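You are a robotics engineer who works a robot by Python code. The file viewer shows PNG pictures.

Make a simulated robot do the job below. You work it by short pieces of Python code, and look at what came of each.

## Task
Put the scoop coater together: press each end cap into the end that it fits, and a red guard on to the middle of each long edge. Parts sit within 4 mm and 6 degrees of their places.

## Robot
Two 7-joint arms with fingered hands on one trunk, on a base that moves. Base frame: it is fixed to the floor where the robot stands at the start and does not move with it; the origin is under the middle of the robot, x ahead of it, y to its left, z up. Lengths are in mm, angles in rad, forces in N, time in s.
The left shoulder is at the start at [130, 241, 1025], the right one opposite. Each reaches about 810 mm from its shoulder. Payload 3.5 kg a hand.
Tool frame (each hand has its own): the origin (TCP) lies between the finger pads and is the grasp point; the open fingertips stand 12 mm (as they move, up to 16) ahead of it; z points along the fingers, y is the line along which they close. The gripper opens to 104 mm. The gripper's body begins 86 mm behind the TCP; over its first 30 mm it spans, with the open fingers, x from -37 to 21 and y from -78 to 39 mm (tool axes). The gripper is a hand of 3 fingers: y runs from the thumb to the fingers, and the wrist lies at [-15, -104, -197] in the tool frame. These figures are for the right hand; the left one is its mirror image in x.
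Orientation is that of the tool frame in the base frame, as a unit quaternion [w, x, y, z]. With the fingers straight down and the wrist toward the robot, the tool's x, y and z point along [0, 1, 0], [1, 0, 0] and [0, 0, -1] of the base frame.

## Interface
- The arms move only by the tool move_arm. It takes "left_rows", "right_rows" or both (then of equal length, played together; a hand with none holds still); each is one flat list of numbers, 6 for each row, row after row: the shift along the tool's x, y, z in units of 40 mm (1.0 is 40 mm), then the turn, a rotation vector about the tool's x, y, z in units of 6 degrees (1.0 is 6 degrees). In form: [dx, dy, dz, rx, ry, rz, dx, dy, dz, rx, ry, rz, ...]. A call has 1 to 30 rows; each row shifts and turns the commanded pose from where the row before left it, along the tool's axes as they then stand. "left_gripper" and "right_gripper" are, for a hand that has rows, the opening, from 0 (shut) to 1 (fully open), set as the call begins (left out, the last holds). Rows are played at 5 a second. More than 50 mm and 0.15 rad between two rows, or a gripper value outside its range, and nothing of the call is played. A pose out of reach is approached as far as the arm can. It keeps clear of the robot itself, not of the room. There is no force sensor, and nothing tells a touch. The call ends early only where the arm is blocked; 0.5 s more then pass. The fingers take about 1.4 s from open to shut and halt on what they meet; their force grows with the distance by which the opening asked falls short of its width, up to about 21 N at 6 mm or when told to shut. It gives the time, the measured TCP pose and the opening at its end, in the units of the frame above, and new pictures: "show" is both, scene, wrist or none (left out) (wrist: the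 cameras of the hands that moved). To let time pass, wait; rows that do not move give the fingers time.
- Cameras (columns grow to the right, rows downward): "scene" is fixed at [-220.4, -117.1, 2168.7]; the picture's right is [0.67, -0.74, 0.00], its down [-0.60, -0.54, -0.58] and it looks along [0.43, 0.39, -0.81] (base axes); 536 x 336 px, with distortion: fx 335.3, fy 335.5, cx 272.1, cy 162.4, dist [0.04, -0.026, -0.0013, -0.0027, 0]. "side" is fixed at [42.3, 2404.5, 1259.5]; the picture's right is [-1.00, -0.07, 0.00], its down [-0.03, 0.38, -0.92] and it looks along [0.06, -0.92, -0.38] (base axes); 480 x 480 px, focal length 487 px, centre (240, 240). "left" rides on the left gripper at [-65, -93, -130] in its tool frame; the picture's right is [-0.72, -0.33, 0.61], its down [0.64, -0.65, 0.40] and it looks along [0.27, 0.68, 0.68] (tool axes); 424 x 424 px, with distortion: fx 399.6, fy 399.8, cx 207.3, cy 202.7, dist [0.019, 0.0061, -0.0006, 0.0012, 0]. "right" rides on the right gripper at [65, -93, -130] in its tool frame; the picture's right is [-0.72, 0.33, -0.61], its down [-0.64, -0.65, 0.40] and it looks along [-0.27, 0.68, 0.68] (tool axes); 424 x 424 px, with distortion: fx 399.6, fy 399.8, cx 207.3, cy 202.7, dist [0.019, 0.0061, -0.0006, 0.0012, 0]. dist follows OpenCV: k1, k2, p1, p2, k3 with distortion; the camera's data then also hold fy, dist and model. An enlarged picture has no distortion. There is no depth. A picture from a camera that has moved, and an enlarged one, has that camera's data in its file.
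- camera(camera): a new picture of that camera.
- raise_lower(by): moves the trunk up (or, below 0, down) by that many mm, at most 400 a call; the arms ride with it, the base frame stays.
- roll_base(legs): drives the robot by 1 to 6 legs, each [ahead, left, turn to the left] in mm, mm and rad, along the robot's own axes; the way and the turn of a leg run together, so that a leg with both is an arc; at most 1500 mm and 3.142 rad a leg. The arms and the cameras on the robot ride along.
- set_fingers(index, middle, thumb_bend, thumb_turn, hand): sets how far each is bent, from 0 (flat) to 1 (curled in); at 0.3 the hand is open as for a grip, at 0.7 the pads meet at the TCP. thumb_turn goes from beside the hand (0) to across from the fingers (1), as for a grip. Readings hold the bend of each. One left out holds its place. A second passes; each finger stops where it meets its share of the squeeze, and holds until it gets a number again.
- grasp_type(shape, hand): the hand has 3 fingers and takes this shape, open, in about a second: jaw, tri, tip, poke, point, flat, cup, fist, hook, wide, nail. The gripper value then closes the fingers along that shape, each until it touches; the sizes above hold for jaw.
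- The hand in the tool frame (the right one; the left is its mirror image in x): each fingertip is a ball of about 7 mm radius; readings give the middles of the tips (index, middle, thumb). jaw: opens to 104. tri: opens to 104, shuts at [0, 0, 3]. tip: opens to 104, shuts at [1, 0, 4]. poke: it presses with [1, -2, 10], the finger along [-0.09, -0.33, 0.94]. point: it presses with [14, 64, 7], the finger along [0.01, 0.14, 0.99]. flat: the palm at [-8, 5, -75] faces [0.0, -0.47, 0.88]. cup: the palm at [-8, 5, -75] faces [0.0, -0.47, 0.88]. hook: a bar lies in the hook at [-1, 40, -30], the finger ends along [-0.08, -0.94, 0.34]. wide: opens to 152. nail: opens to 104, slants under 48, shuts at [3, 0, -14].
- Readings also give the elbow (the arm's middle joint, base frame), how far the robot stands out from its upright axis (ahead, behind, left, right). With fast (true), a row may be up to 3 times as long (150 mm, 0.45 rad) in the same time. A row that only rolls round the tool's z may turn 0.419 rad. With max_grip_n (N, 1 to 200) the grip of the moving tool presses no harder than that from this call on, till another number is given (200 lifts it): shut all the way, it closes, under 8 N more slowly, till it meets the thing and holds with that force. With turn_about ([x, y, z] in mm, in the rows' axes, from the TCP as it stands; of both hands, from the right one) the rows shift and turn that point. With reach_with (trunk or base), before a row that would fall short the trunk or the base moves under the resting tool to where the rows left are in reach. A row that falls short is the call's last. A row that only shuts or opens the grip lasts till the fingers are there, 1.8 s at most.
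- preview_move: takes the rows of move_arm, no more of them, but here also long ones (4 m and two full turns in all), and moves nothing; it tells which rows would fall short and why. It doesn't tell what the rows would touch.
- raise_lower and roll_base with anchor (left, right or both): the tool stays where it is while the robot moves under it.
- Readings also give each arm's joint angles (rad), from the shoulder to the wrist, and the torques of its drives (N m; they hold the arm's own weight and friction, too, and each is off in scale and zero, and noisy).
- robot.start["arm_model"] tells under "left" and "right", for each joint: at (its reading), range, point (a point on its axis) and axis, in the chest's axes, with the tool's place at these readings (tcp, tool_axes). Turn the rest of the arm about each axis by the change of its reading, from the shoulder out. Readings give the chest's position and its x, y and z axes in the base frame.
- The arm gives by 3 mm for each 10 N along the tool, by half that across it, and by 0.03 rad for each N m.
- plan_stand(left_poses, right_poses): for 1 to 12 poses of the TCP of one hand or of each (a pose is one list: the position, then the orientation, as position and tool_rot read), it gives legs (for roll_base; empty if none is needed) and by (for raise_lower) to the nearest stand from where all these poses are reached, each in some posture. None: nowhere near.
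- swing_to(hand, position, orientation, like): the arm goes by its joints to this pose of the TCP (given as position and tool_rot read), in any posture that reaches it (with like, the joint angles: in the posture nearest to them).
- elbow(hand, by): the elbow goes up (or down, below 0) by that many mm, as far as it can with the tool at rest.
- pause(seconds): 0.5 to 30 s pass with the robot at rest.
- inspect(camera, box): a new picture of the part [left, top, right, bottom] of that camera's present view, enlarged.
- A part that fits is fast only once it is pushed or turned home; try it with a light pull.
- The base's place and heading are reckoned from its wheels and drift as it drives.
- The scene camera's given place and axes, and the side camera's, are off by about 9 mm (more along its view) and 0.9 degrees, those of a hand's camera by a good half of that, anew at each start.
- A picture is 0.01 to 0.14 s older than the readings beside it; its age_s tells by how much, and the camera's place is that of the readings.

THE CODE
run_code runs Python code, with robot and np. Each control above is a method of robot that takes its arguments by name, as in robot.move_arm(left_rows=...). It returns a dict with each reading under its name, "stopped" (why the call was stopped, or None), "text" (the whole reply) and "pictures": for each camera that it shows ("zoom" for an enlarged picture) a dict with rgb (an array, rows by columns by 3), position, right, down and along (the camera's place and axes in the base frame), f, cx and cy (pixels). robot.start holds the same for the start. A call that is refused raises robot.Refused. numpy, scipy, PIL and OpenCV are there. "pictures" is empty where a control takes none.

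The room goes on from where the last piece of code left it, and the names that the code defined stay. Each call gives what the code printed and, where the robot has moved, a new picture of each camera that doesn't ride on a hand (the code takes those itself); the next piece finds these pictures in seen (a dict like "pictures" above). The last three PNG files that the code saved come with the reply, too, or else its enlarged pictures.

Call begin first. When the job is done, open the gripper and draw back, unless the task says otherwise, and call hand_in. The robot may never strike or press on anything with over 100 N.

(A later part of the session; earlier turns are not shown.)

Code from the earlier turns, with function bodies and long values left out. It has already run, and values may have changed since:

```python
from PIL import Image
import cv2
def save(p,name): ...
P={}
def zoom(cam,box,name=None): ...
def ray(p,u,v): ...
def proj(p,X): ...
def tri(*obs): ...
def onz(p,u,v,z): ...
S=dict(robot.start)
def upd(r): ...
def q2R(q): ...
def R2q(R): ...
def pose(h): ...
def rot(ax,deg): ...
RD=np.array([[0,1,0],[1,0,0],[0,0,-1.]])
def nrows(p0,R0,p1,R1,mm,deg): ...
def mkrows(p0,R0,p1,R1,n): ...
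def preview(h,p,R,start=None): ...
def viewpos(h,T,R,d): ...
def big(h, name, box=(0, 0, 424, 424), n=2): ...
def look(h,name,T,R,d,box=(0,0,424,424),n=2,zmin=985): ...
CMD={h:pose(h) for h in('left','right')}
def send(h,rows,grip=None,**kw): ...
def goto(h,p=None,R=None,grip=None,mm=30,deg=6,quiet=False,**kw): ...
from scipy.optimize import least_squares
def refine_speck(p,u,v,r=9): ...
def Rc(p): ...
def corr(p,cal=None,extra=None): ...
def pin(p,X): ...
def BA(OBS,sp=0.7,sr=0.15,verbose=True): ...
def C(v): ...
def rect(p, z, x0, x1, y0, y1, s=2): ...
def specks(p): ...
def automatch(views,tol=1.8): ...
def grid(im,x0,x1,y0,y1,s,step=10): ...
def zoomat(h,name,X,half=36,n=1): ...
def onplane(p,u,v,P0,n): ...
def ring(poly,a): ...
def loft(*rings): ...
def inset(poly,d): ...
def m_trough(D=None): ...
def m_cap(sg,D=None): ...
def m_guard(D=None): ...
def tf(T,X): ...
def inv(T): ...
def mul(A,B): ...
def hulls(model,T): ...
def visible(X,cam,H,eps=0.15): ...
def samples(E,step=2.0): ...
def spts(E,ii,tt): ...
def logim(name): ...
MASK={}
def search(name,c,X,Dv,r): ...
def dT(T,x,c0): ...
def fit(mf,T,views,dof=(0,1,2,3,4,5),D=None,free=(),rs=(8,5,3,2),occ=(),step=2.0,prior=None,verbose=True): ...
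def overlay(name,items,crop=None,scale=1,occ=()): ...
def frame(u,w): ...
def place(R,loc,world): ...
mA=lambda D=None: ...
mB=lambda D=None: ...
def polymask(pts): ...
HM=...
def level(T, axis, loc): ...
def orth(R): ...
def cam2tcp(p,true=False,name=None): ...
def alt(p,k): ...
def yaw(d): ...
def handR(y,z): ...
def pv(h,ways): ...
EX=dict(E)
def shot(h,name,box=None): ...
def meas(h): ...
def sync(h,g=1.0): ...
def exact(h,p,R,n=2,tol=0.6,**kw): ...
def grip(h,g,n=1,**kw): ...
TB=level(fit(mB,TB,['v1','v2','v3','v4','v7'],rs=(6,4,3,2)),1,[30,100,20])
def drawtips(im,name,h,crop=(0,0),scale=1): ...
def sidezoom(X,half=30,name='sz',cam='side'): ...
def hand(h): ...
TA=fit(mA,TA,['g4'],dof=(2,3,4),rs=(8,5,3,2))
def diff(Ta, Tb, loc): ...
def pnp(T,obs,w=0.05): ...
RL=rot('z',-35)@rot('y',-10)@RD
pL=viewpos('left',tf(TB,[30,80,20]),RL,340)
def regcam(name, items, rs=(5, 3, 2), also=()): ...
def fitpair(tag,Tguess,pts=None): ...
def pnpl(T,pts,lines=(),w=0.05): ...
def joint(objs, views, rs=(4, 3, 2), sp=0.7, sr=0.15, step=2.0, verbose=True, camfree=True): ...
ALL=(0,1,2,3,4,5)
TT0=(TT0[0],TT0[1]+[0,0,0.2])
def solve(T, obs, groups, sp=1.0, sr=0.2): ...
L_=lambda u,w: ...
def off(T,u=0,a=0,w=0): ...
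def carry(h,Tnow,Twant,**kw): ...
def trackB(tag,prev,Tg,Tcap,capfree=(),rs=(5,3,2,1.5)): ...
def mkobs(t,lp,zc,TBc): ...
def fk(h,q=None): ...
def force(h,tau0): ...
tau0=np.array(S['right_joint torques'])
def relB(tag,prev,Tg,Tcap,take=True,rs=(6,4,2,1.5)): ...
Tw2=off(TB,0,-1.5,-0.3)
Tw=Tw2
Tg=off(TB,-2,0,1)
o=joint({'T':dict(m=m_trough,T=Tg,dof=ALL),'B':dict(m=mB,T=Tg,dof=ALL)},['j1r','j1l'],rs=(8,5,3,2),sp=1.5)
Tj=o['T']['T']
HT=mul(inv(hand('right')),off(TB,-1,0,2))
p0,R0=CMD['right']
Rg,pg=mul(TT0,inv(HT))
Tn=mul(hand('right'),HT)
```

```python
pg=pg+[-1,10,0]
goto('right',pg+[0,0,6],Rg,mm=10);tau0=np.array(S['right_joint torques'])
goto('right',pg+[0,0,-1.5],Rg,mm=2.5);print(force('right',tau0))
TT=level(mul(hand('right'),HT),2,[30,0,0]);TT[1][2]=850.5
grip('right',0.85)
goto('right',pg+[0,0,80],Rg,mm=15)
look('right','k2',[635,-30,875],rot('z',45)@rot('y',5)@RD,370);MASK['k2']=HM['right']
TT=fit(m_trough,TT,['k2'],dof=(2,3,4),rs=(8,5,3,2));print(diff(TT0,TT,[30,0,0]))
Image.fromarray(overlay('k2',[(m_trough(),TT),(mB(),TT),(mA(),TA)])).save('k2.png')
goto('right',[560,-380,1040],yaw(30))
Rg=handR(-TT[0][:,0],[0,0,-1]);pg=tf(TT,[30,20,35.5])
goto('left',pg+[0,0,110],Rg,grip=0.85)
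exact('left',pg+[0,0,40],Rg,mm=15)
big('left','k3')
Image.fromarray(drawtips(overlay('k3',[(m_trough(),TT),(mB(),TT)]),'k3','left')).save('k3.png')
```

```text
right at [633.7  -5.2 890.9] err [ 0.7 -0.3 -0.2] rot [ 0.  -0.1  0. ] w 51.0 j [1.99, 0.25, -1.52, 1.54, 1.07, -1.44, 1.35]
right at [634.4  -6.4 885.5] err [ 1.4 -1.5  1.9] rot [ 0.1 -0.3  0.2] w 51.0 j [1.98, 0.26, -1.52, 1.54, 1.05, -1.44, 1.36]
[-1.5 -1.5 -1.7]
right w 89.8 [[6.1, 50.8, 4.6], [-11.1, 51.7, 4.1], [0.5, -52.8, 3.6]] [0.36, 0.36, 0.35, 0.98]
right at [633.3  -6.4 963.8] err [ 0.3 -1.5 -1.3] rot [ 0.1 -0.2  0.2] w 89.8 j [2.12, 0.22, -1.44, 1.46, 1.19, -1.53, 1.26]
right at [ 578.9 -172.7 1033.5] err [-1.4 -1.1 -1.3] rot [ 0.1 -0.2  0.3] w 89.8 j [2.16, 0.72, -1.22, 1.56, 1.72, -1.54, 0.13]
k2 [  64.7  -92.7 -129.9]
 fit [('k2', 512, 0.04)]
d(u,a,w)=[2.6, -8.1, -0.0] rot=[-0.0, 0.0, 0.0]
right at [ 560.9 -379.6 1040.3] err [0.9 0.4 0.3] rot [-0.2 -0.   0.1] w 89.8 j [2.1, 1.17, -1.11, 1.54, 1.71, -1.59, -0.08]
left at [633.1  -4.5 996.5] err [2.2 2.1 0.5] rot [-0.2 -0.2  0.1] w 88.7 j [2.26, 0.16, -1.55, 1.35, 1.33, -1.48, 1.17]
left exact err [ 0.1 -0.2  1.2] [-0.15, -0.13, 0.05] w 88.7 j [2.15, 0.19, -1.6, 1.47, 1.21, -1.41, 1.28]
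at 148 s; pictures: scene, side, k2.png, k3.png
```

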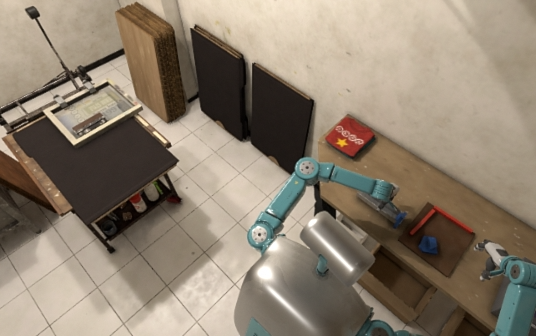

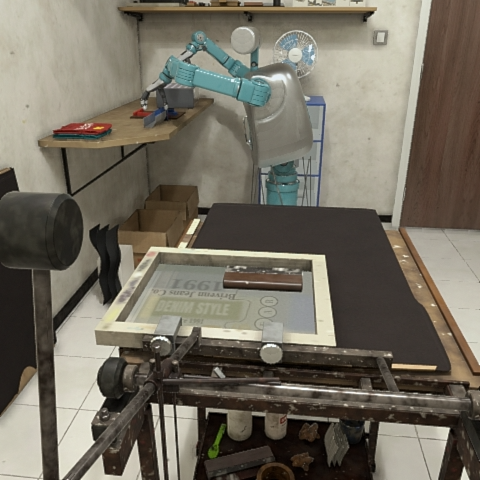

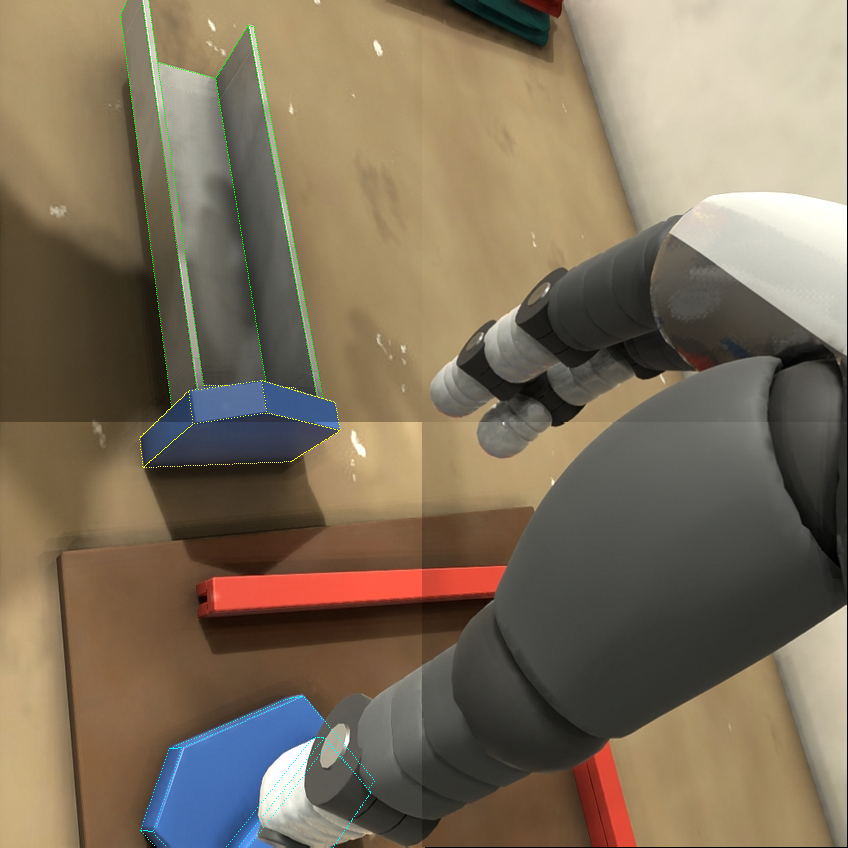

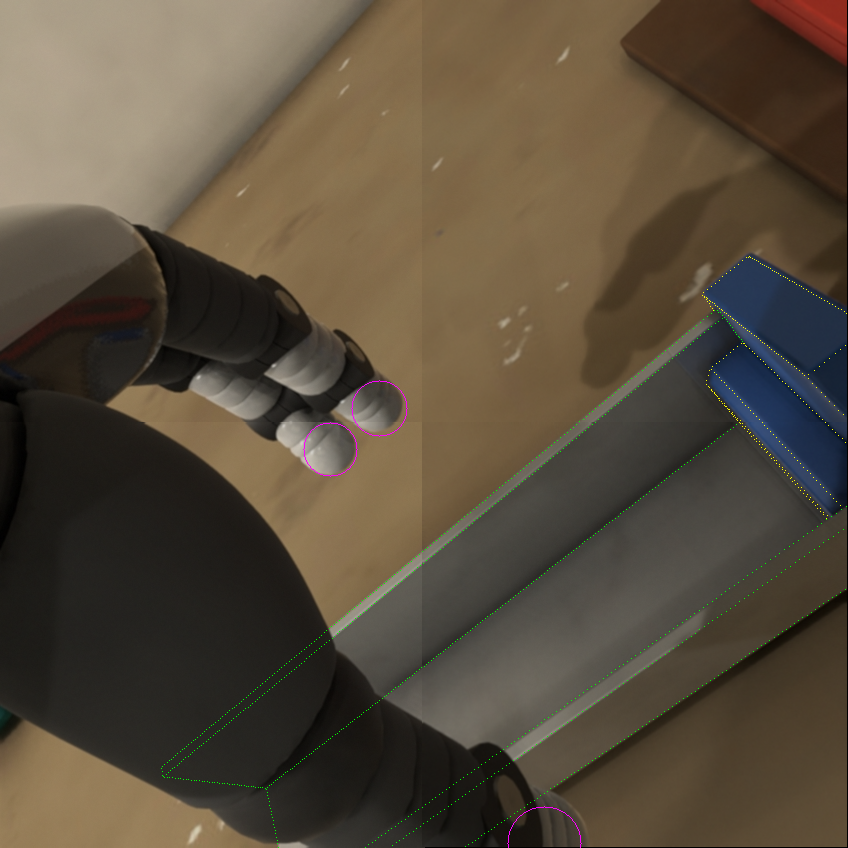

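```python
pg=tf(TT,[30,19,35.5])
exact('left',pg,Rg,mm=12)
grip('left',0.0,max_grip_n=200)
HT=mul(inv(hand('left')),TT)
goto('left',pg+[0,0,30],Rg,mm=8);goto('left',pg+[0,0,180],Rg,mm=20)
Rb,pb=mul(TA,inv(HT));print(pb,Rb);print(pv('left',[(pb+[0,0,70],Rb),(pb,Rb)]))
big('left','k4')
Image.fromarray(drawtips(overlay('k4',[(m_trough(),mul(hand('left'),HT)),(mB(),mul(hand('left'),HT))]),'k4','left')).save('k4.png')
```

```text
left exact err [ 0.1 -0.5 -0.5] [0.24, 0.24, 0.05] w 88.7 j [2.09, 0.2, -1.66, 1.51, 1.16, -1.37, 1.34]
left w 53.6 [[-5.7, 31.7, 3.8], [12.1, 31.8, 4.1], [-0.9, -37.5, 2.5]] [0.51, 0.51, 0.48, 1.0]
left at [629.7  -4.8 915.8] err [-1.3  0.8 -0.2] rot [0.2 0.2 0.1] w 52.1 j [2.16, 0.2, -1.65, 1.49, 1.23, -1.39, 1.31]
left at [ 630.8   -3.  1064.4] err [-0.2  2.6 -1.6] rot [0.2 0.2 0.1] w 52.1 j [2.37, 0.11, -1.48, 1.18, 1.41, -1.56, 1.03]
[ 610.  -229.3  993. ] [[-0.   0.9  0.5]
 [ 0.   0.5 -0.9]
 [-1.  -0.  -0. ]]
every row is in reach
left fingertips at the last pose, as now bent (base frame): [[638.0, -215.0, 999.0], [638.0, -215.0, 982.0], [579.0, -251.0, 993.0]]
at 156 s; pictures: scene, side, k4.png
```

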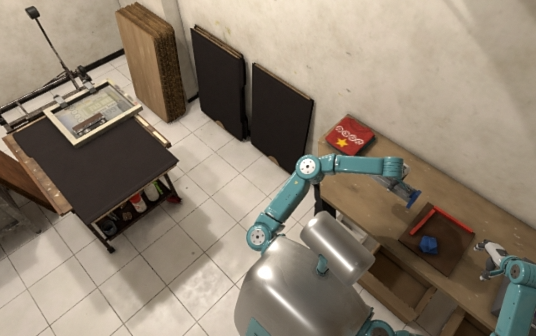

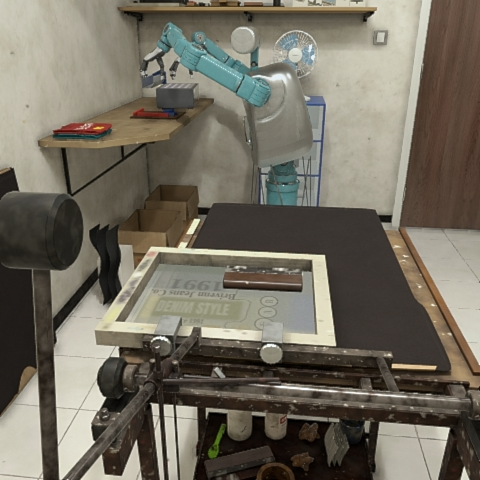

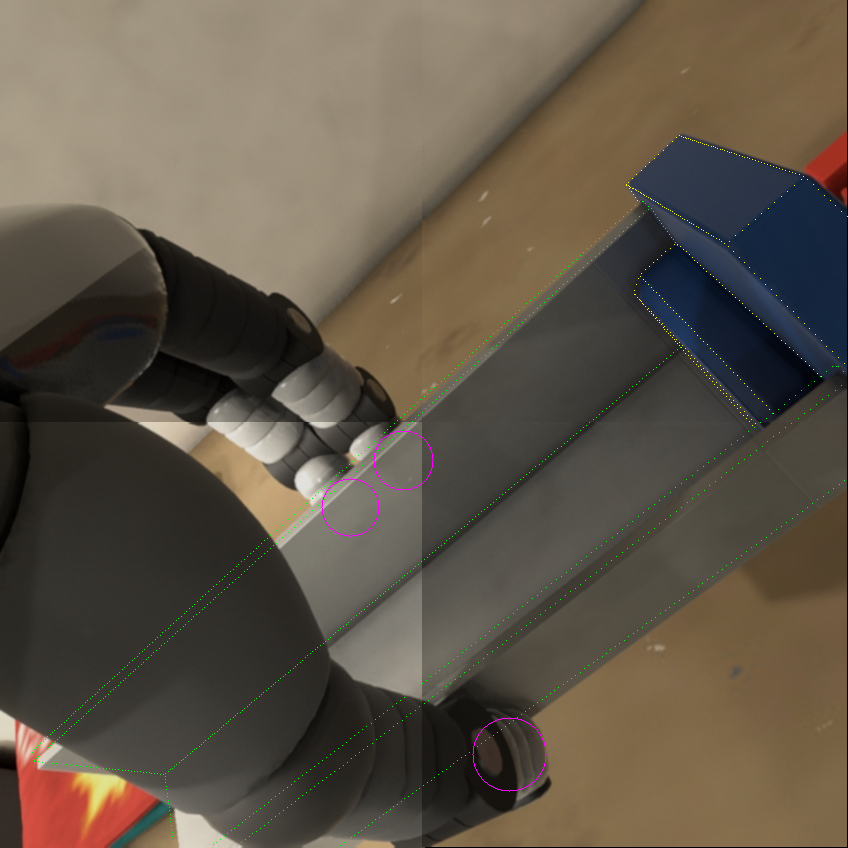

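```python
goto('right',[560,-430,1050],yaw(50),grip=1.0)
goto('left',pb+[0,0,70],Rb,mm=20,deg=4)
goto('left',pb+[0,0,32],Rb,mm=10)
tgt=tf(TA,[30,-80,15])
for yw,ti,d in((60,-10,330),(80,-10,330),(100,-10,330),(45,-10,330)):
    R=rot('z',yw)@rot('y',ti)@RD;p=viewpos('right',tgt,R,d);print(yw,ti,p,pv('right',[(p,R)])[:230])
print(S['left_elbow'])
HM['lt']=polymask([(0,195),(120,200),(160,225),(290,285),(385,365),(405,415),(350,470),(300,510),(285,545),(335,650),(430,690),(520,700),(560,760),(555,800),(420,848),(180,848),(165,800),(20,720),(0,720)])
big('left','m1l');MASK['m1l']=HM['lt'];Tn=mul(hand('left'),HT)
Image.fromarray(overlay('m1l',[(m_trough(),Tn),(mB(),Tn),(mA(),TA)])).save('m1l.png')
```

```text
right at [ 559.5 -430.8 1048.9] err [-0.5 -0.8 -1.1] rot [0.  0.  0.2] w 96.3 j [2.1, 1.09, -1.07, 1.16, 1.84, -1.77, -0.64]
left at [ 609.2 -229.1 1061.5] err [-0.8  0.2 -1.5] rot [ 0.1  0.1 -0.1] w 52.1 j [1.84, -0.17, -1.46, 1.53, -0.01, -1.33, 3.02]
left at [ 609.8 -227.3 1027.4] err [-0.2  2.   2.4] rot [ 0.1 -0.  -0.1] w 52.1 j [1.73, -0.16, -1.47, 1.54, -0.12, -1.32, 3.02]
60 -10 [ 602.1 -402.   987.2] every row is in reach
right fingertips at the last pose, as now bent (base frame): [[627.0, -349.0, 995.0], [641.0, -358.0, 994.0], [574.0, -452.0, 976.0]]
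80 -10 [ 656.4 -398.9  987.2] right hand would fall short: row 2 (row 2: the arm is stretched; short by 34.0 mm and 0.157 rad; no clear posture reaches the last pose from here; it does with the base 100.0 mm ahead and 0.0 to the left; it does with the tool tur
100 -10 [ 706.5 -377.5  987.2] right hand would fall short: row 1, 2 (row 1: the arm is stretched; short by 14.0 mm and 0.07 rad; no clear posture reaches the last pose from here; it does with the base 200.0 mm ahead and 0.0 to the left; with reach_with the rob
45 -10 [ 562.4 -391.9  987.2] every row is in reach
right fingertips at the last pose, as now bent (base frame): [[600.0, -347.0, 995.0], [612.0, -359.0, 994.0], [523.0, -433.0, 975.0]]
[417.4, 164.8, 983.5]
at 167 s; pictures: scene, side, m1l.png
```

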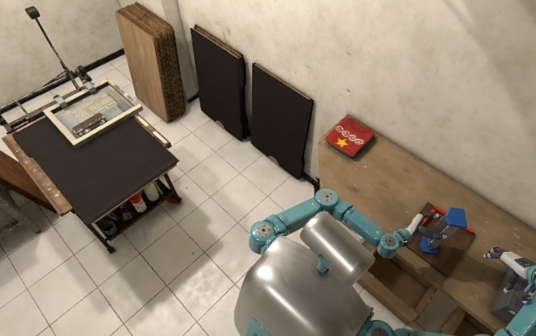

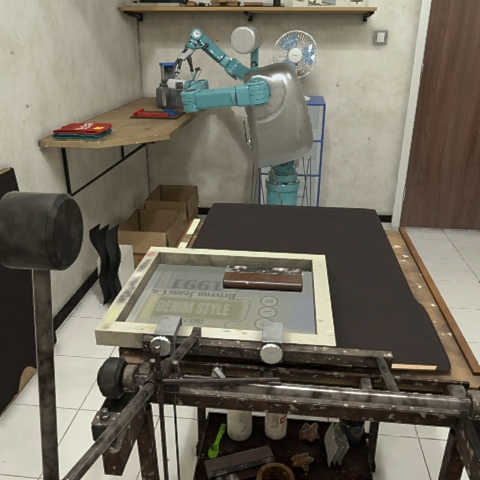

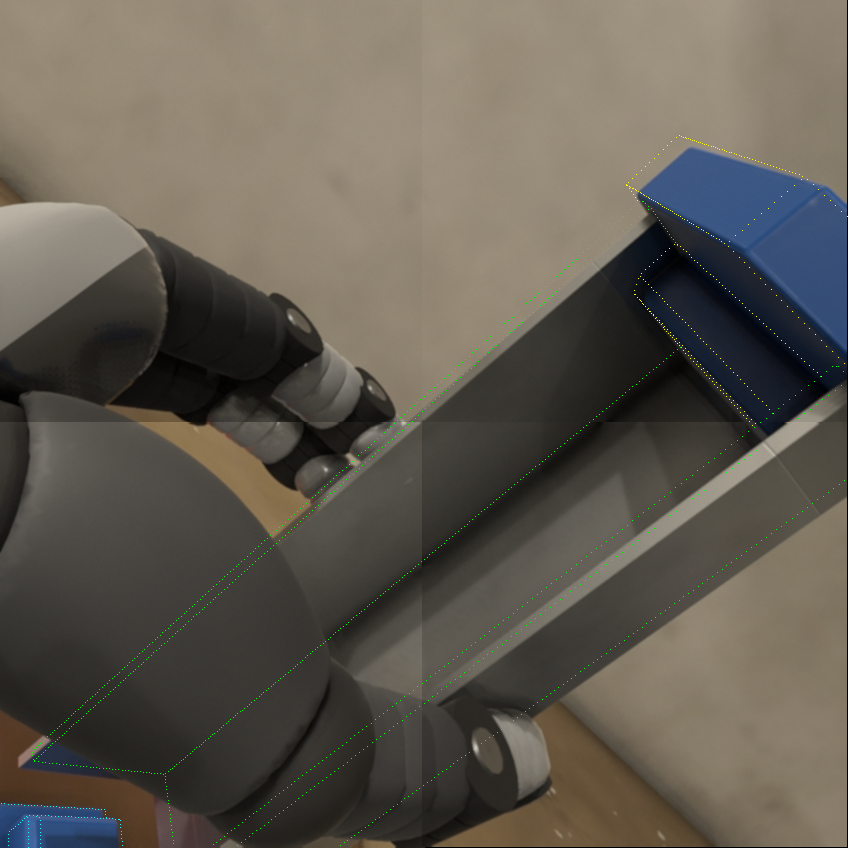

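```python
RR=rot('z',55)@rot('y',-10)@RD;pR=viewpos('right',tf(TA,[30,-70,15]),RR,330);print(pR)
goto('right',pR,RR,mm=15);upd(robot.pause(seconds=0.5))
big('right','m1r',(0,30,230,260),2);big('left','m1l');big('left','m1z',(0,304,120,424),2)
Tn=mul(hand('left'),HT)
Image.fromarray(overlay('m1r',[(m_trough(),Tn),(mA(),TA)])).save('m1r.png')
```

```text
[ 588.6 -399.8  997.2]
right at [ 587.3 -402.5  997.8] err [-1.3 -2.7  0.6] rot [-0.3 -0.   0. ] w 96.3 j [1.87, 1.14, -1.01, 1.24, 1.99, -1.52, -0.76]
at 176 s; pictures: scene, side, m1l.png, m1z.png, m1r.png
```

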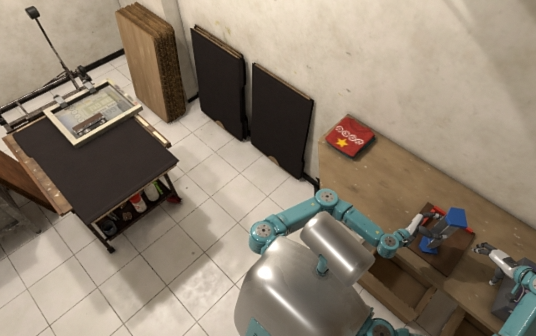

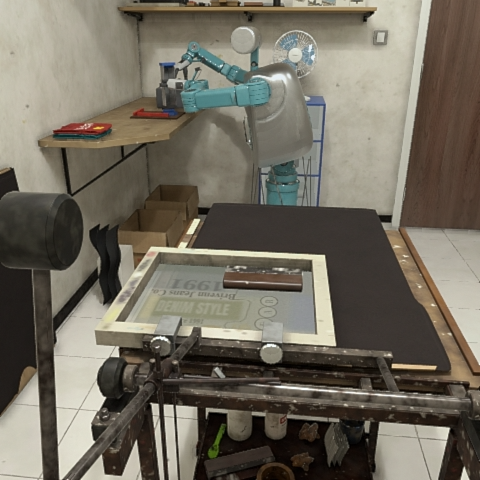

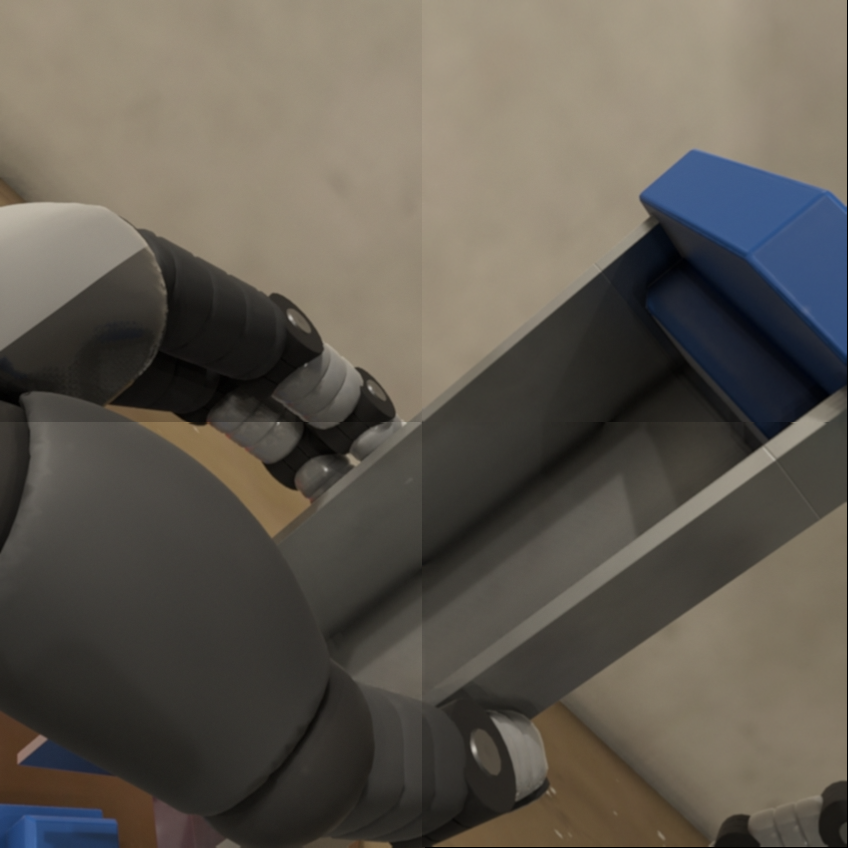

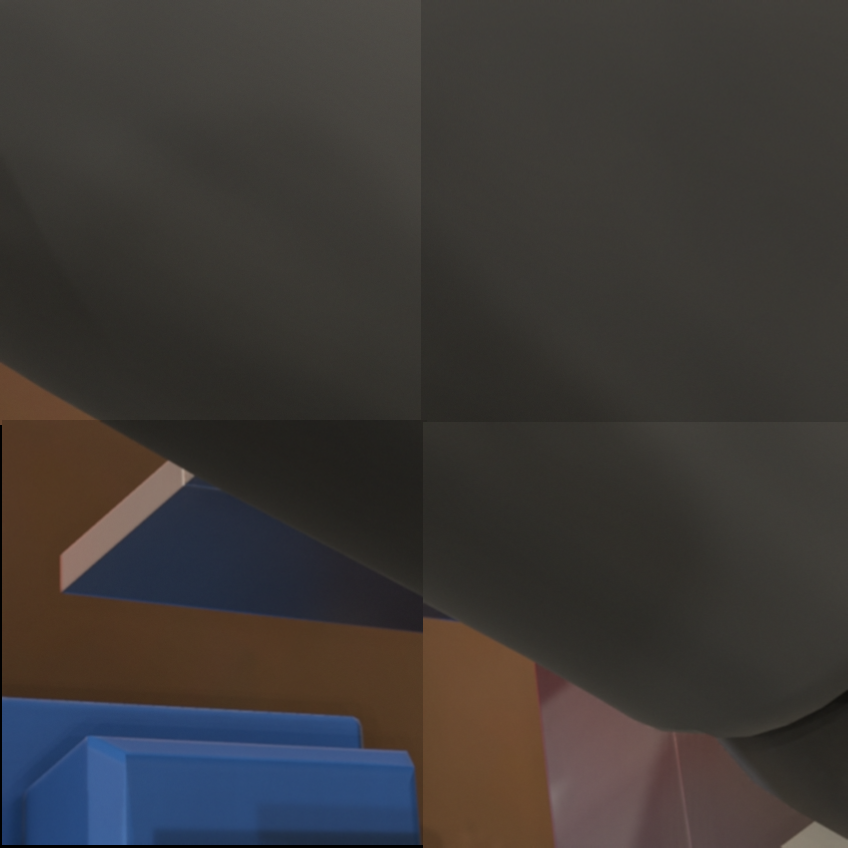

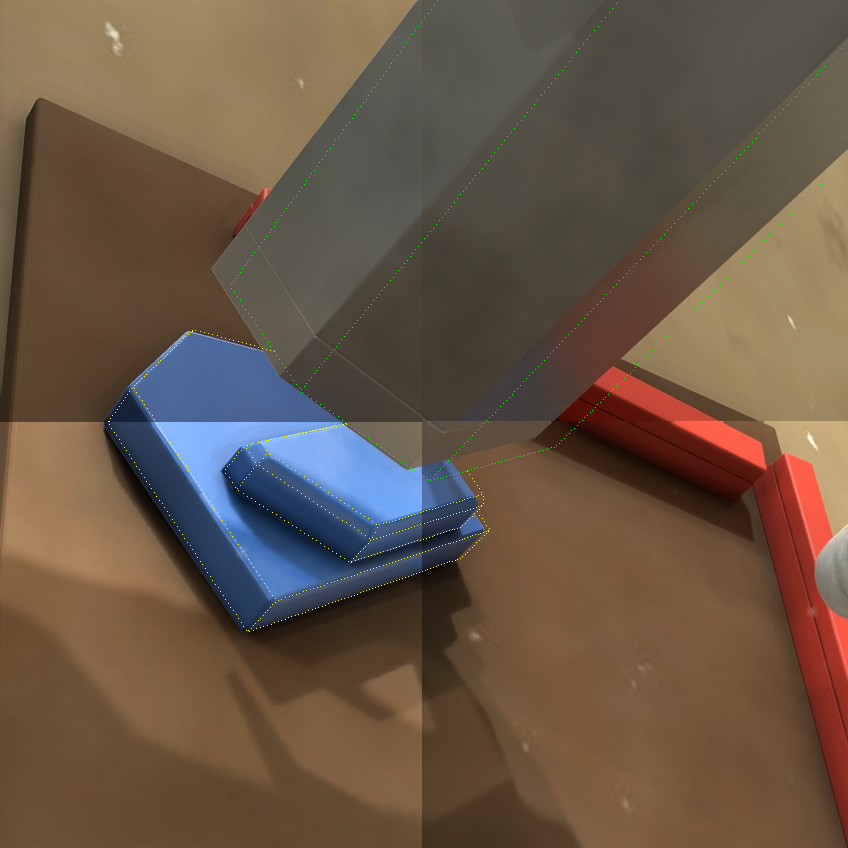

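```python
L2=lambda u,w:[[u,-90,w],[u,0,w]]
obs=[(v,'T',X,uv) for v,X,uv in [('m1r',[60,-100,52],(212,269)),('m1r',[60,-100,26.1],(281,376)),('m1r',[43.3,-100,0],(407,470)),('m1r',L2(60,52),(417,0)),('m1r',L2(0,0),(848,148)),('m1r',L2(0,0),(623,359)),
 ('m1z',[0,-100,44],(61,555)),('m1z',[3,-100,44],(62,591)),('m1z',[[3,-100,3],[30,-100,3]],(535,665)),('m1z',[[3,-100,3],[30,-100,3]],(555,845)),
 ('m1l',[-4.8,100,45.4],(640,197)),('m1l',[-4.8,112.9,45.4],(693,150)),('m1l',[40.8,100,67.5],(749,257)),('m1l',[40.8,112.9,67.5],(830,193)),('m1l',L_(60,26.1),(848,499))]]
obs+=[(v,TA,X,uv) for v,X,uv in [('m1r',[64.8,-100,0],(273,600)),('m1r',[64.8,-100,55.4],(130,386)),('m1r',[40.8,-100,67.5],(189,331)),('m1r',[-4.8,-100,0],(487,530)),('m1r',[64.8,-112.9,0],(246,631)),
 ('m1z',[-4.8,-100,0],(360,715)),('m1z',[3.3,-90.6,31.7],(88,738)),('m1z',[3.3,-100,31.7],(28,790)),('m1z',[4.8,-87.4,4.6],(414,768)),('m1z',[4.8,-87.4,30.2],(127,755))]]
Tc=solve(Tn,obs,[['m1l','m1z'],['m1r']],sp=1.5);print(diff(TA,Tc,[30,-100,17]))
def m_tb(D=None):
    a=m_trough();b=mB();return a[0]+b[0],a[1]+b[1]
m=np.zeros((848,848),np.uint8);cv2.fillPoly(m,[np.array([(0,0),(848,0),(848,815),(740,760),(640,745),(0,385)])],1);MASK['m1z']=m>0
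o=joint({'T':dict(m=m_tb,T=Tc,dof=ALL),'A':dict(m=mA,T=TA)},['m1l','m1z','m1r'],rs=(2,1.5),step=1.5,sp=1.5)
Td=o['T']['T'];print(diff(TA,Td,[30,-100,17]))
for i,v in enumerate(['m1z','m1r']): Image.fromarray(overlay(v,[(m_tb(),Td),(mA(),TA)])).save('o%d.png'%i)
```

```text
res mm [-0.5 -0.1 -0.4 -0.   0.   0.1 -0.5 -0.   0.5  0.  -0.5 -0.  -0.1  0.1  0.4 -0.5  0.  -0.4  0.1  0.3 -0.1 -0.  -0.2 -0.4  0.2  0.   0.   0.1  0.4 -0.4  0.2
 -0.  -0.2  0.2  0.2  0.6 -0.1  0.4 -1.1  1.2 -0.1 -1.1  0.2 -1.2]
 cams [([-0.12, -0.07, -0.64], [-0.8, -1.7, 1.4]), ([0.21, 0.07, 0.13], [-0.1, 1.4, 0.3])]
d(u,a,w)=[2.9, 34.4, 5.4] rot=[-1.9, 0.2, 1.1]
  [('m1l', 'T', 63, 0.06), ('m1l', 'A', 29, 0.03), ('m1z', 'T', 17, 0.07), ('m1z', 'A', 25, 0.03), ('m1r', 'T', 267, 0.04), ('m1r', 'A', 209, 0.09)]
  {'m1l': ([0.04, -0.0, -0.03], [0.3, -0.6, 1.1]), 'm1z': ([0.02, 0.03, -0.01], [0.4, -1.2, 0.3]), 'm1r': ([0.07, 0.07, 0.12], [-0.0, 0.5, 0.2])}
d(u,a,w)=[2.5, 34.5, 5.6] rot=[-2.0, -0.1, 0.4]
at 176 s; pictures: o0.png, o1.png
```

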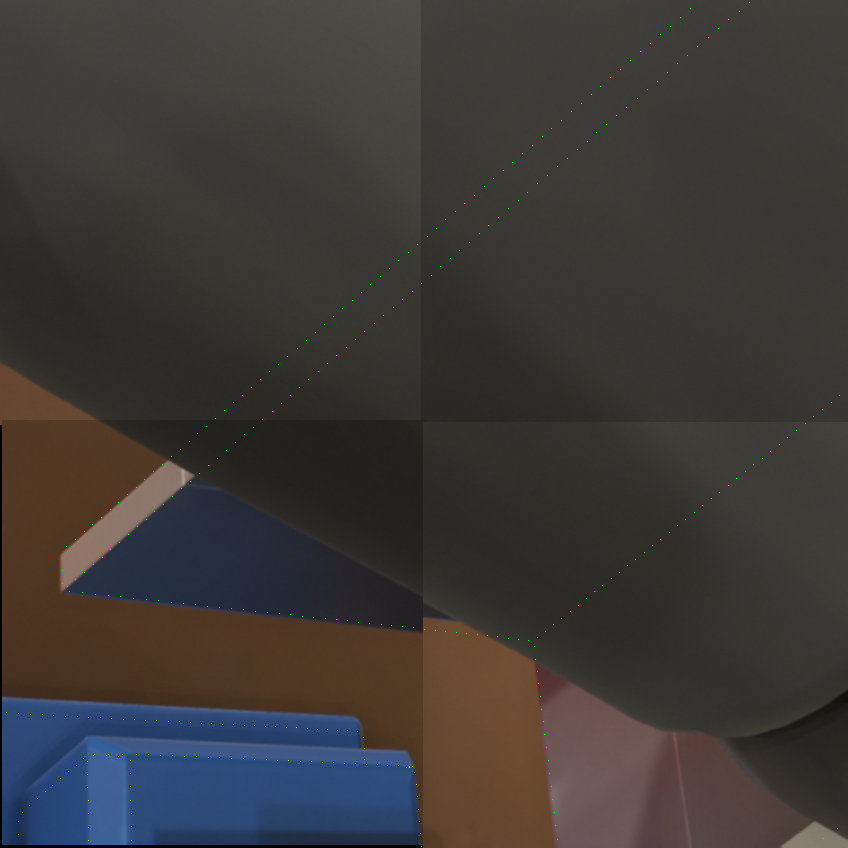

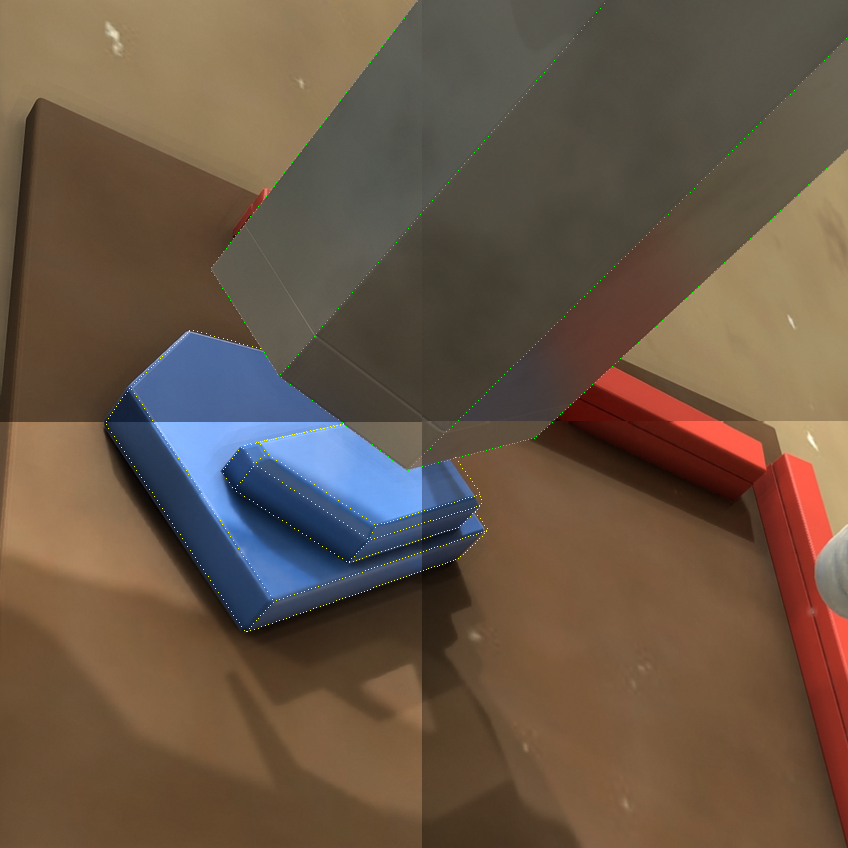

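```python
Tw=off(TA,-0.3,17,-0.8)
carry('left',Td,Tw,mm=4,deg=0.6);upd(robot.pause(seconds=0.5))
big('left','m2l');big('left','m2z',(0,304,120,424),2);big('right','m2r',(0,30,230,260),2)
EX['m2r']=EX['m1r'].copy()
Image.fromarray(overlay('m2r',[(m_tb(),Tw),(mA(),TA)])).save('m2r.png')
```

```text
left at [ 610.5 -229.  1008.6] err [-2.5  1.1  1.6] rot [ 0.3  0.  -0.2] w 52.1 j [1.62, -0.17, -1.45, 1.52, -0.25, -1.28, 3.01]
at 185 s; pictures: scene, side, m2l.png, m2z.png, m2r.png
```

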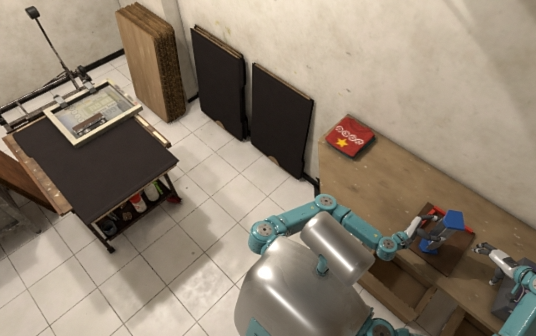

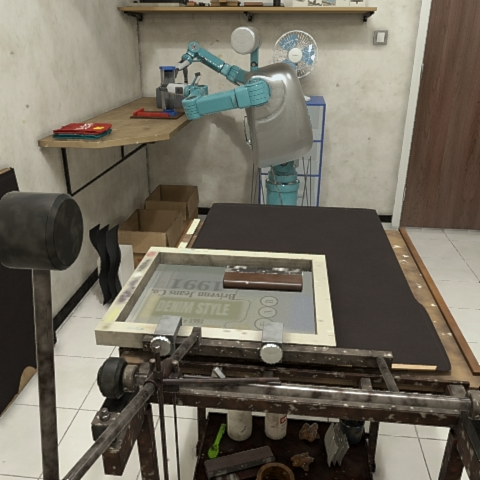

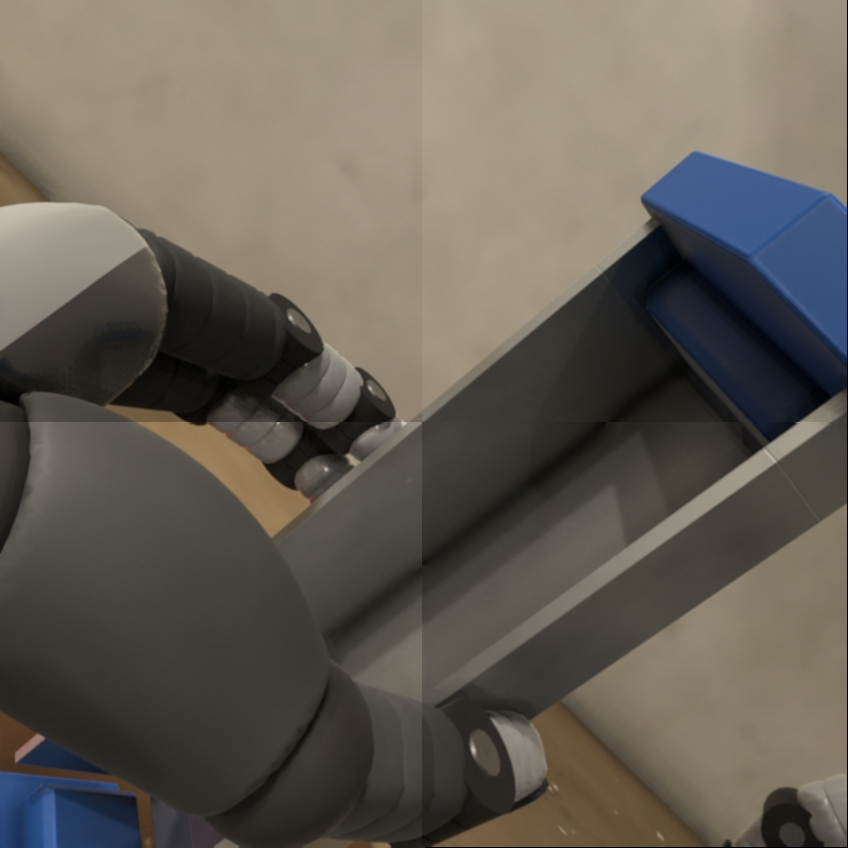

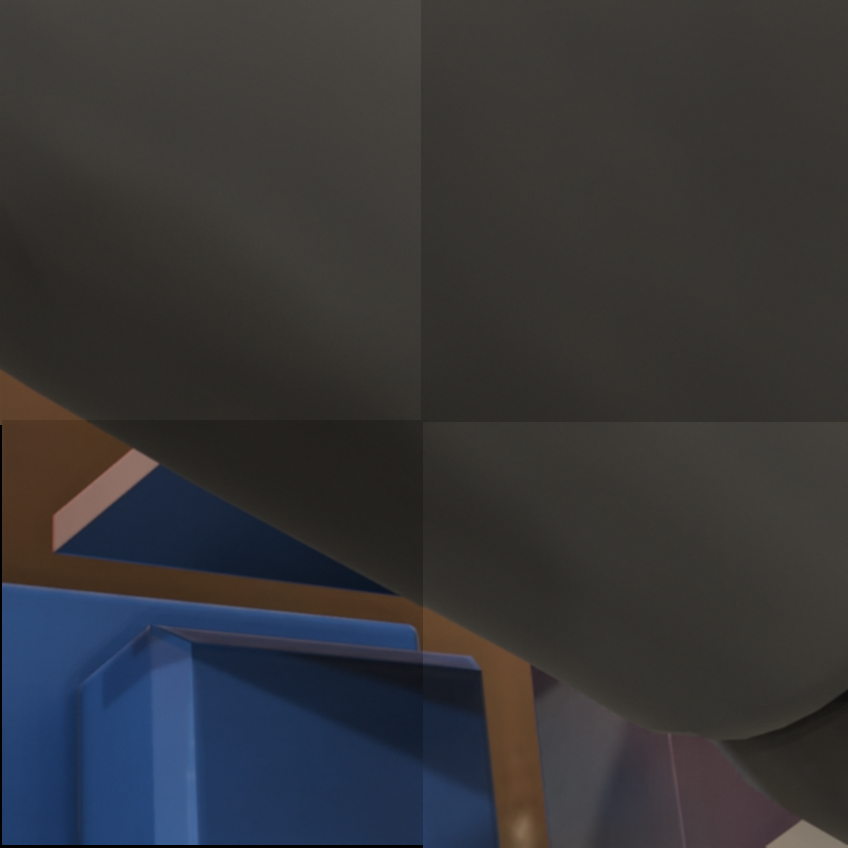

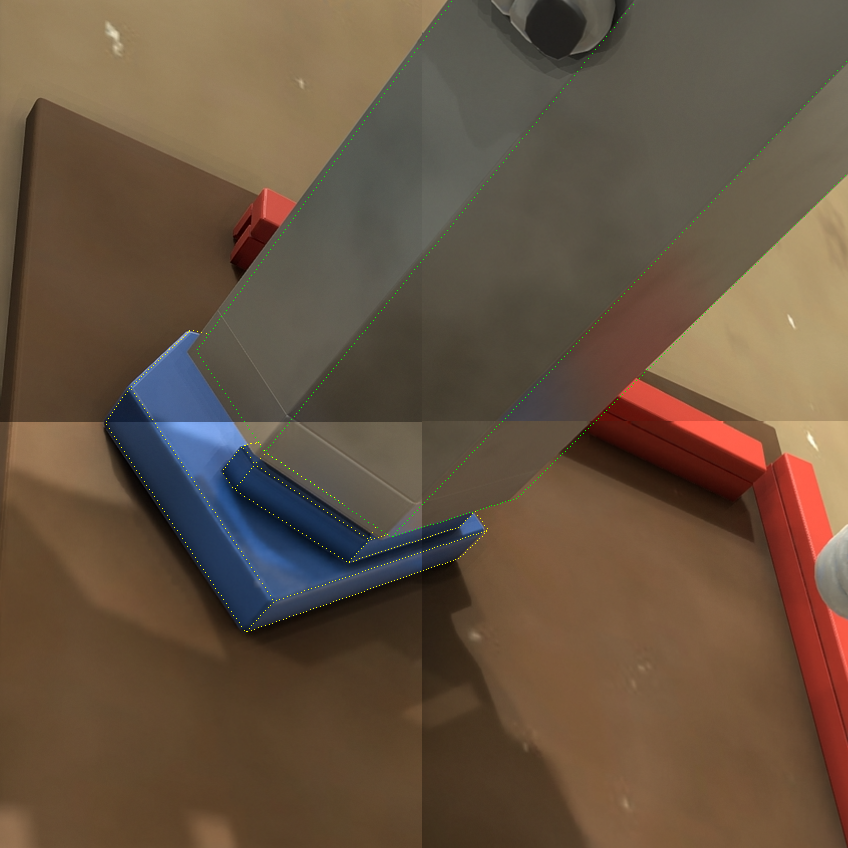

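```python
def solve2(T,Tcap,obs,groups,sp=1.0,sr=0.15):
    sg=np.array([np.radians(sr)]*3+[sp]*3);c0=tf(T,[30,0,20]);c1=tf(Tcap,[30,-100,20]);gi={v:j for j,g in enumerate(groups) for v in g}
    def un(x): return dT(T,np.r_[x[:3]/100,x[3:6]],c0),dT(Tcap,np.r_[0,0,x[6]/100,x[7],x[8],0],c1)
    def res(x):
        T2,T3=un(x);o=[]
        for v,W,X,uv in obs:
            c=corr(P[v],None,x[9+6*gi[v]:15+6*gi[v]]*sg);Xw=np.atleast_2d(tf(T2 if W=='T' else T3,X));q=pin(c,Xw);sc=np.linalg.norm(Xw[0]-c['position'])/c['f']/0.2
            if len(q)==1: o.append((q[0]-uv)*sc)
            else: t=(q[1]-q[0])/np.linalg.norm(q[1]-q[0]);d=np.array(uv)-q[0];o.append([(t[0]*d[1]-t[1]*d[0])*sc])
        return np.concatenate(o+[x[:9]*0.05,x[9:]])
    s=least_squares(res,np.zeros(9+6*len(groups)),loss='soft_l1',f_scale=2);x=s.x
    print(' res mm',(s.fun[:-len(x)]*0.2).round(1))
    for v,j in gi.items(): EX[v]=x[9+6*j:15+6*j]*sg
    print(' cams',[(np.degrees(EX[g[0]][:3]).round(2).tolist(),EX[g[0]][3:].round(1).tolist()) for g in groups])
    return un(x)
obs=[(v,'T',X,uv) for v,X,uv in [('m2r',[60,-100,52],(188,352)),('m2r',[60,-100,26.1],(254,455)),('m2r',[43.3,-100,0],(381,541)),('m2r',[0,-100,0],(514,499)),('m2r',L2(60,52),(447,0)),('m2r',L2(0,0),(848,175)),('m2r',L2(0,0),(645,371)),
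 ('m2z',[0,-100,44],(54,516)),('m2z',[3,-100,44],(54,552)),('m2z',[[3,-100,3],[30,-100,3]],(530,665)),('m2z',[[3,-100,3],[30,-100,3]],(550,845)),('m2z',[[3,-100,3],[3,-100,40]],(398,596)),
 ('m2l',[-4.8,100,45.4],(642,199)),('m2l',[-4.8,112.9,45.4],(695,152)),('m2l',[40.8,100,67.5],(750,259)),('m2l',[40.8,112.9,67.5],(832,195)),('m2l',L_(60,26.1),(848,501))]]
obs+=[(v,'C',X,uv) for v,X,uv in [('m2r',[64.8,-100,0],(273,600)),('m2r',[64.8,-100,55.4],(130,386)),('m2r',[40.8,-100,67.5],(189,331)),('m2r',[-4.8,-100,0],(487,530)),('m2r',[64.8,-112.9,0],(246,631)),
 ('m2z',[-4.8,-100,0],(417,625)),('m2z',[3.3,-90.6,31.7],(152,626)),('m2z',[3.3,-100,31.7],(80,684)),('m2z',[4.8,-87.4,4.6],(481,670)),('m2z',[4.8,-87.4,30.2],(192,645))]]
Tc,TA2=solve2(Tw,TA,obs,[['m2l','m2z'],['m2r']]);print(diff(TA2,Tc,[30,-100,17]),diff(TA,TA2,[30,-100,17]))
MASK['m2z']=MASK['m1z'];MASK['m2l']=HM['lt']
o=joint({'T':dict(m=m_tb,T=Tc,dof=ALL),'A':dict(m=mA,T=TA2,dof=(2,3,4))},['m2l','m2z','m2r'],rs=(2,1.5),step=1.5,sp=1.2)
Td,TA2=o['T']['T'],o['A']['T'];print(diff(TA2,Td,[30,-100,17]),diff(TA,TA2,[30,-100,17]))
for i,v in enumerate(['m2z','m2r']): Image.fromarray(overlay(v,[(m_tb(),Td),(mA(),TA2)])).save('o%d.png'%i)
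```

```text
res mm [ 0.3  0.   0.5 -0.2  0.3 -0.3 -0.7  0.2 -0.1  0.1  0.1  0.1 -0.1  0.1  0.2 -0.1 -0.2  0.2 -0.2 -0.1  0.   0.1  0.1 -0.1 -0.2 -0.  -0.5 -0.1  0.2 -0.3  0.2
  0.2 -0.4  0.1 -0.  -0.5  0.3  0.2 -0.  -0.2 -0.  -0.7  0.7  0.1 -1.6  0.3 -1.8]
 cams [([0.15, 0.12, 0.15], [-0.1, 0.7, 0.1]), ([0.01, -0.07, 0.1], [0.1, -0.4, 0.2])]
d(u,a,w)=[-0.0, 15.5, -0.2] rot=[-0.8, -0.3, -0.7] d(u,a,w)=[0.6, -0.0, 0.8] rot=[-0.0, -0.1, -0.0]
  [('m2l', 'T', 251, 0.05), ('m2l', 'A', 24, 0.04), ('m2z', 'T', 14, 0.13), ('m2z', 'A', 43, 0.03), ('m2r', 'T', 259, 0.04), ('m2r', 'A', 200, 0.07)]
  {'m2l': ([0.03, -0.01, -0.02], [0.1, 0.5, 0.2]), 'm2z': ([0.03, -0.02, -0.0], [-0.1, 0.4, 0.6]), 'm2r': ([-0.0, 0.06, -0.01], [-0.6, -0.7, 0.1])}
d(u,a,w)=[-0.1, 15.4, 0.1] rot=[-0.6, -0.4, -0.5] d(u,a,w)=[1.1, -0.0, 0.7] rot=[0.0, 0.2, 0.0]
at 185 s; pictures: o0.png, o1.png
```

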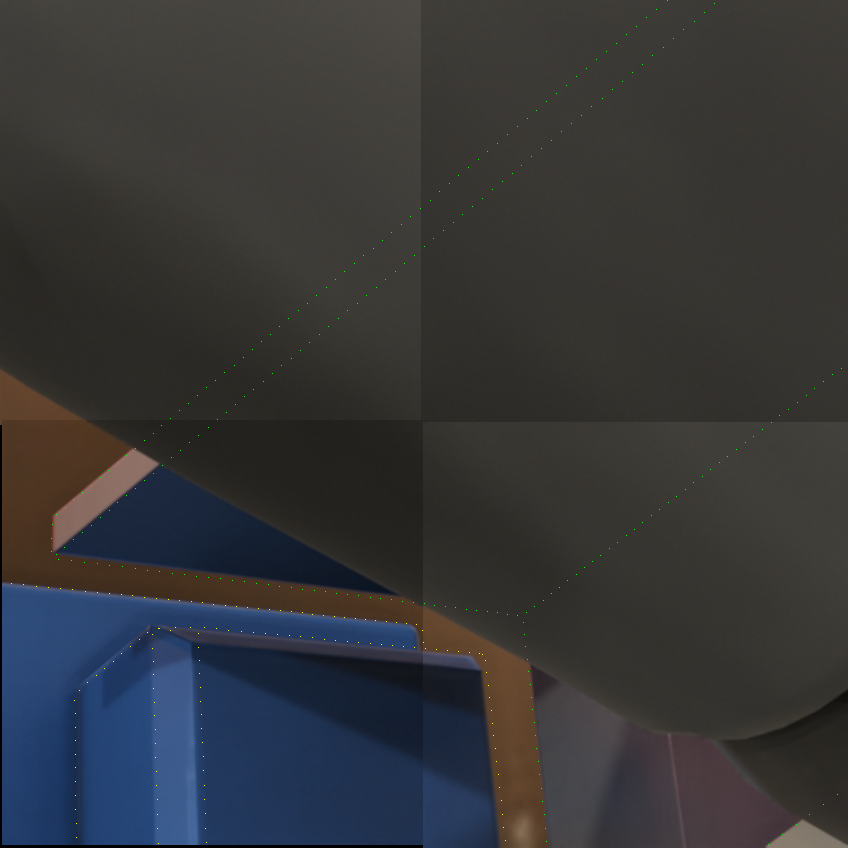

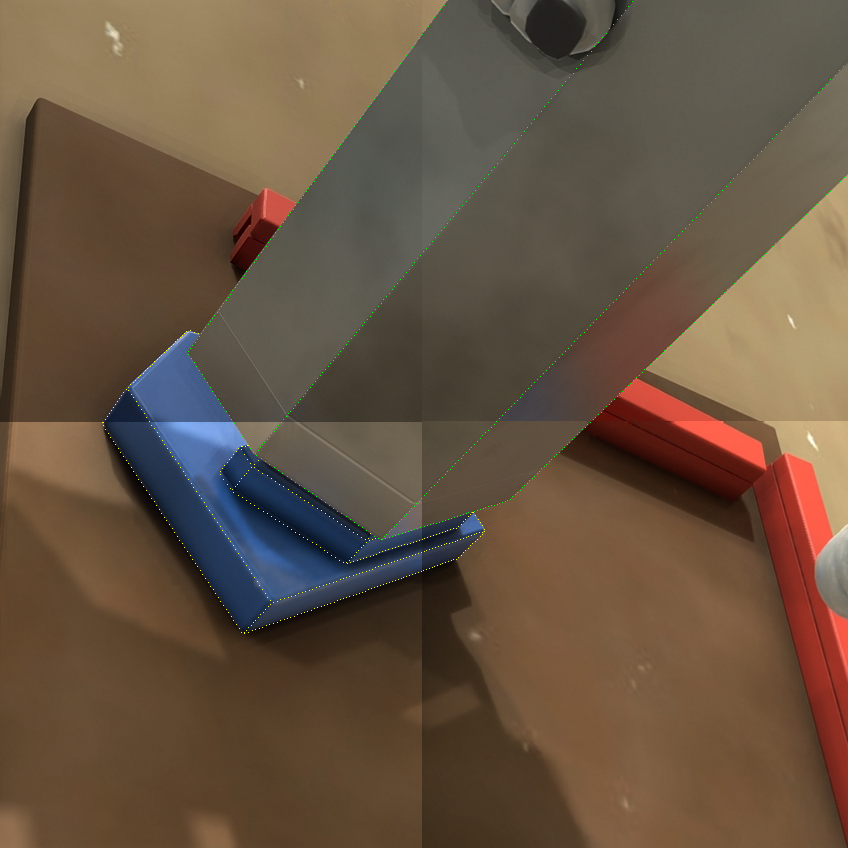

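```python
TA=TA2
Tw=off(TA,0,13,-0.6);carry('left',Td,Tw,mm=2,deg=0.5);tau0=np.array(S['left_joint torques'])
for a in(9,5,1):
    Tw2=off(TA,0,a,-0.3);carry('left',Tw,Tw2,mm=2);Tw=Tw2;print(a,force('left',tau0))
    if force('left',tau0)[2]<-8: break
big('left','m3z',(0,304,120,424),2);big('right','m3r',(0,30,230,260),2)
```

```text
left at [ 611.2 -227.4 1005.2] err [-2.2  1.7  0.8] rot [ 0.4  0.2 -0. ] w 52.1 j [1.61, -0.17, -1.45, 1.51, -0.26, -1.29, 3.02]
left at [ 611.3 -227.5 1001.7] err [-1.9  1.3  1.3] rot [ 0.4  0.2 -0. ] w 52.1 j [1.59, -0.17, -1.44, 1.52, -0.28, -1.28, 3.0]
9 [ 1.7 -3.8 -0.3]
left at [ 611.3 -227.3  996.6] err [-1.9  1.5  0.2] rot [ 0.4  0.2 -0. ] w 52.1 j [1.58, -0.17, -1.44, 1.52, -0.3, -1.28, 3.01]
5 [ 1.8 -3.5 -0.2]
left at [ 610.1 -227.6  994. ] err [-3.1  1.2  1.6] rot [ 0.5  0.  -0. ] w 52.1 j [1.57, -0.17, -1.44, 1.51, -0.3, -1.28, 3.01]
1 [ 2.  -4.1 -0. ]
at 193 s; pictures: scene, side, m3z.png, m3r.png
```

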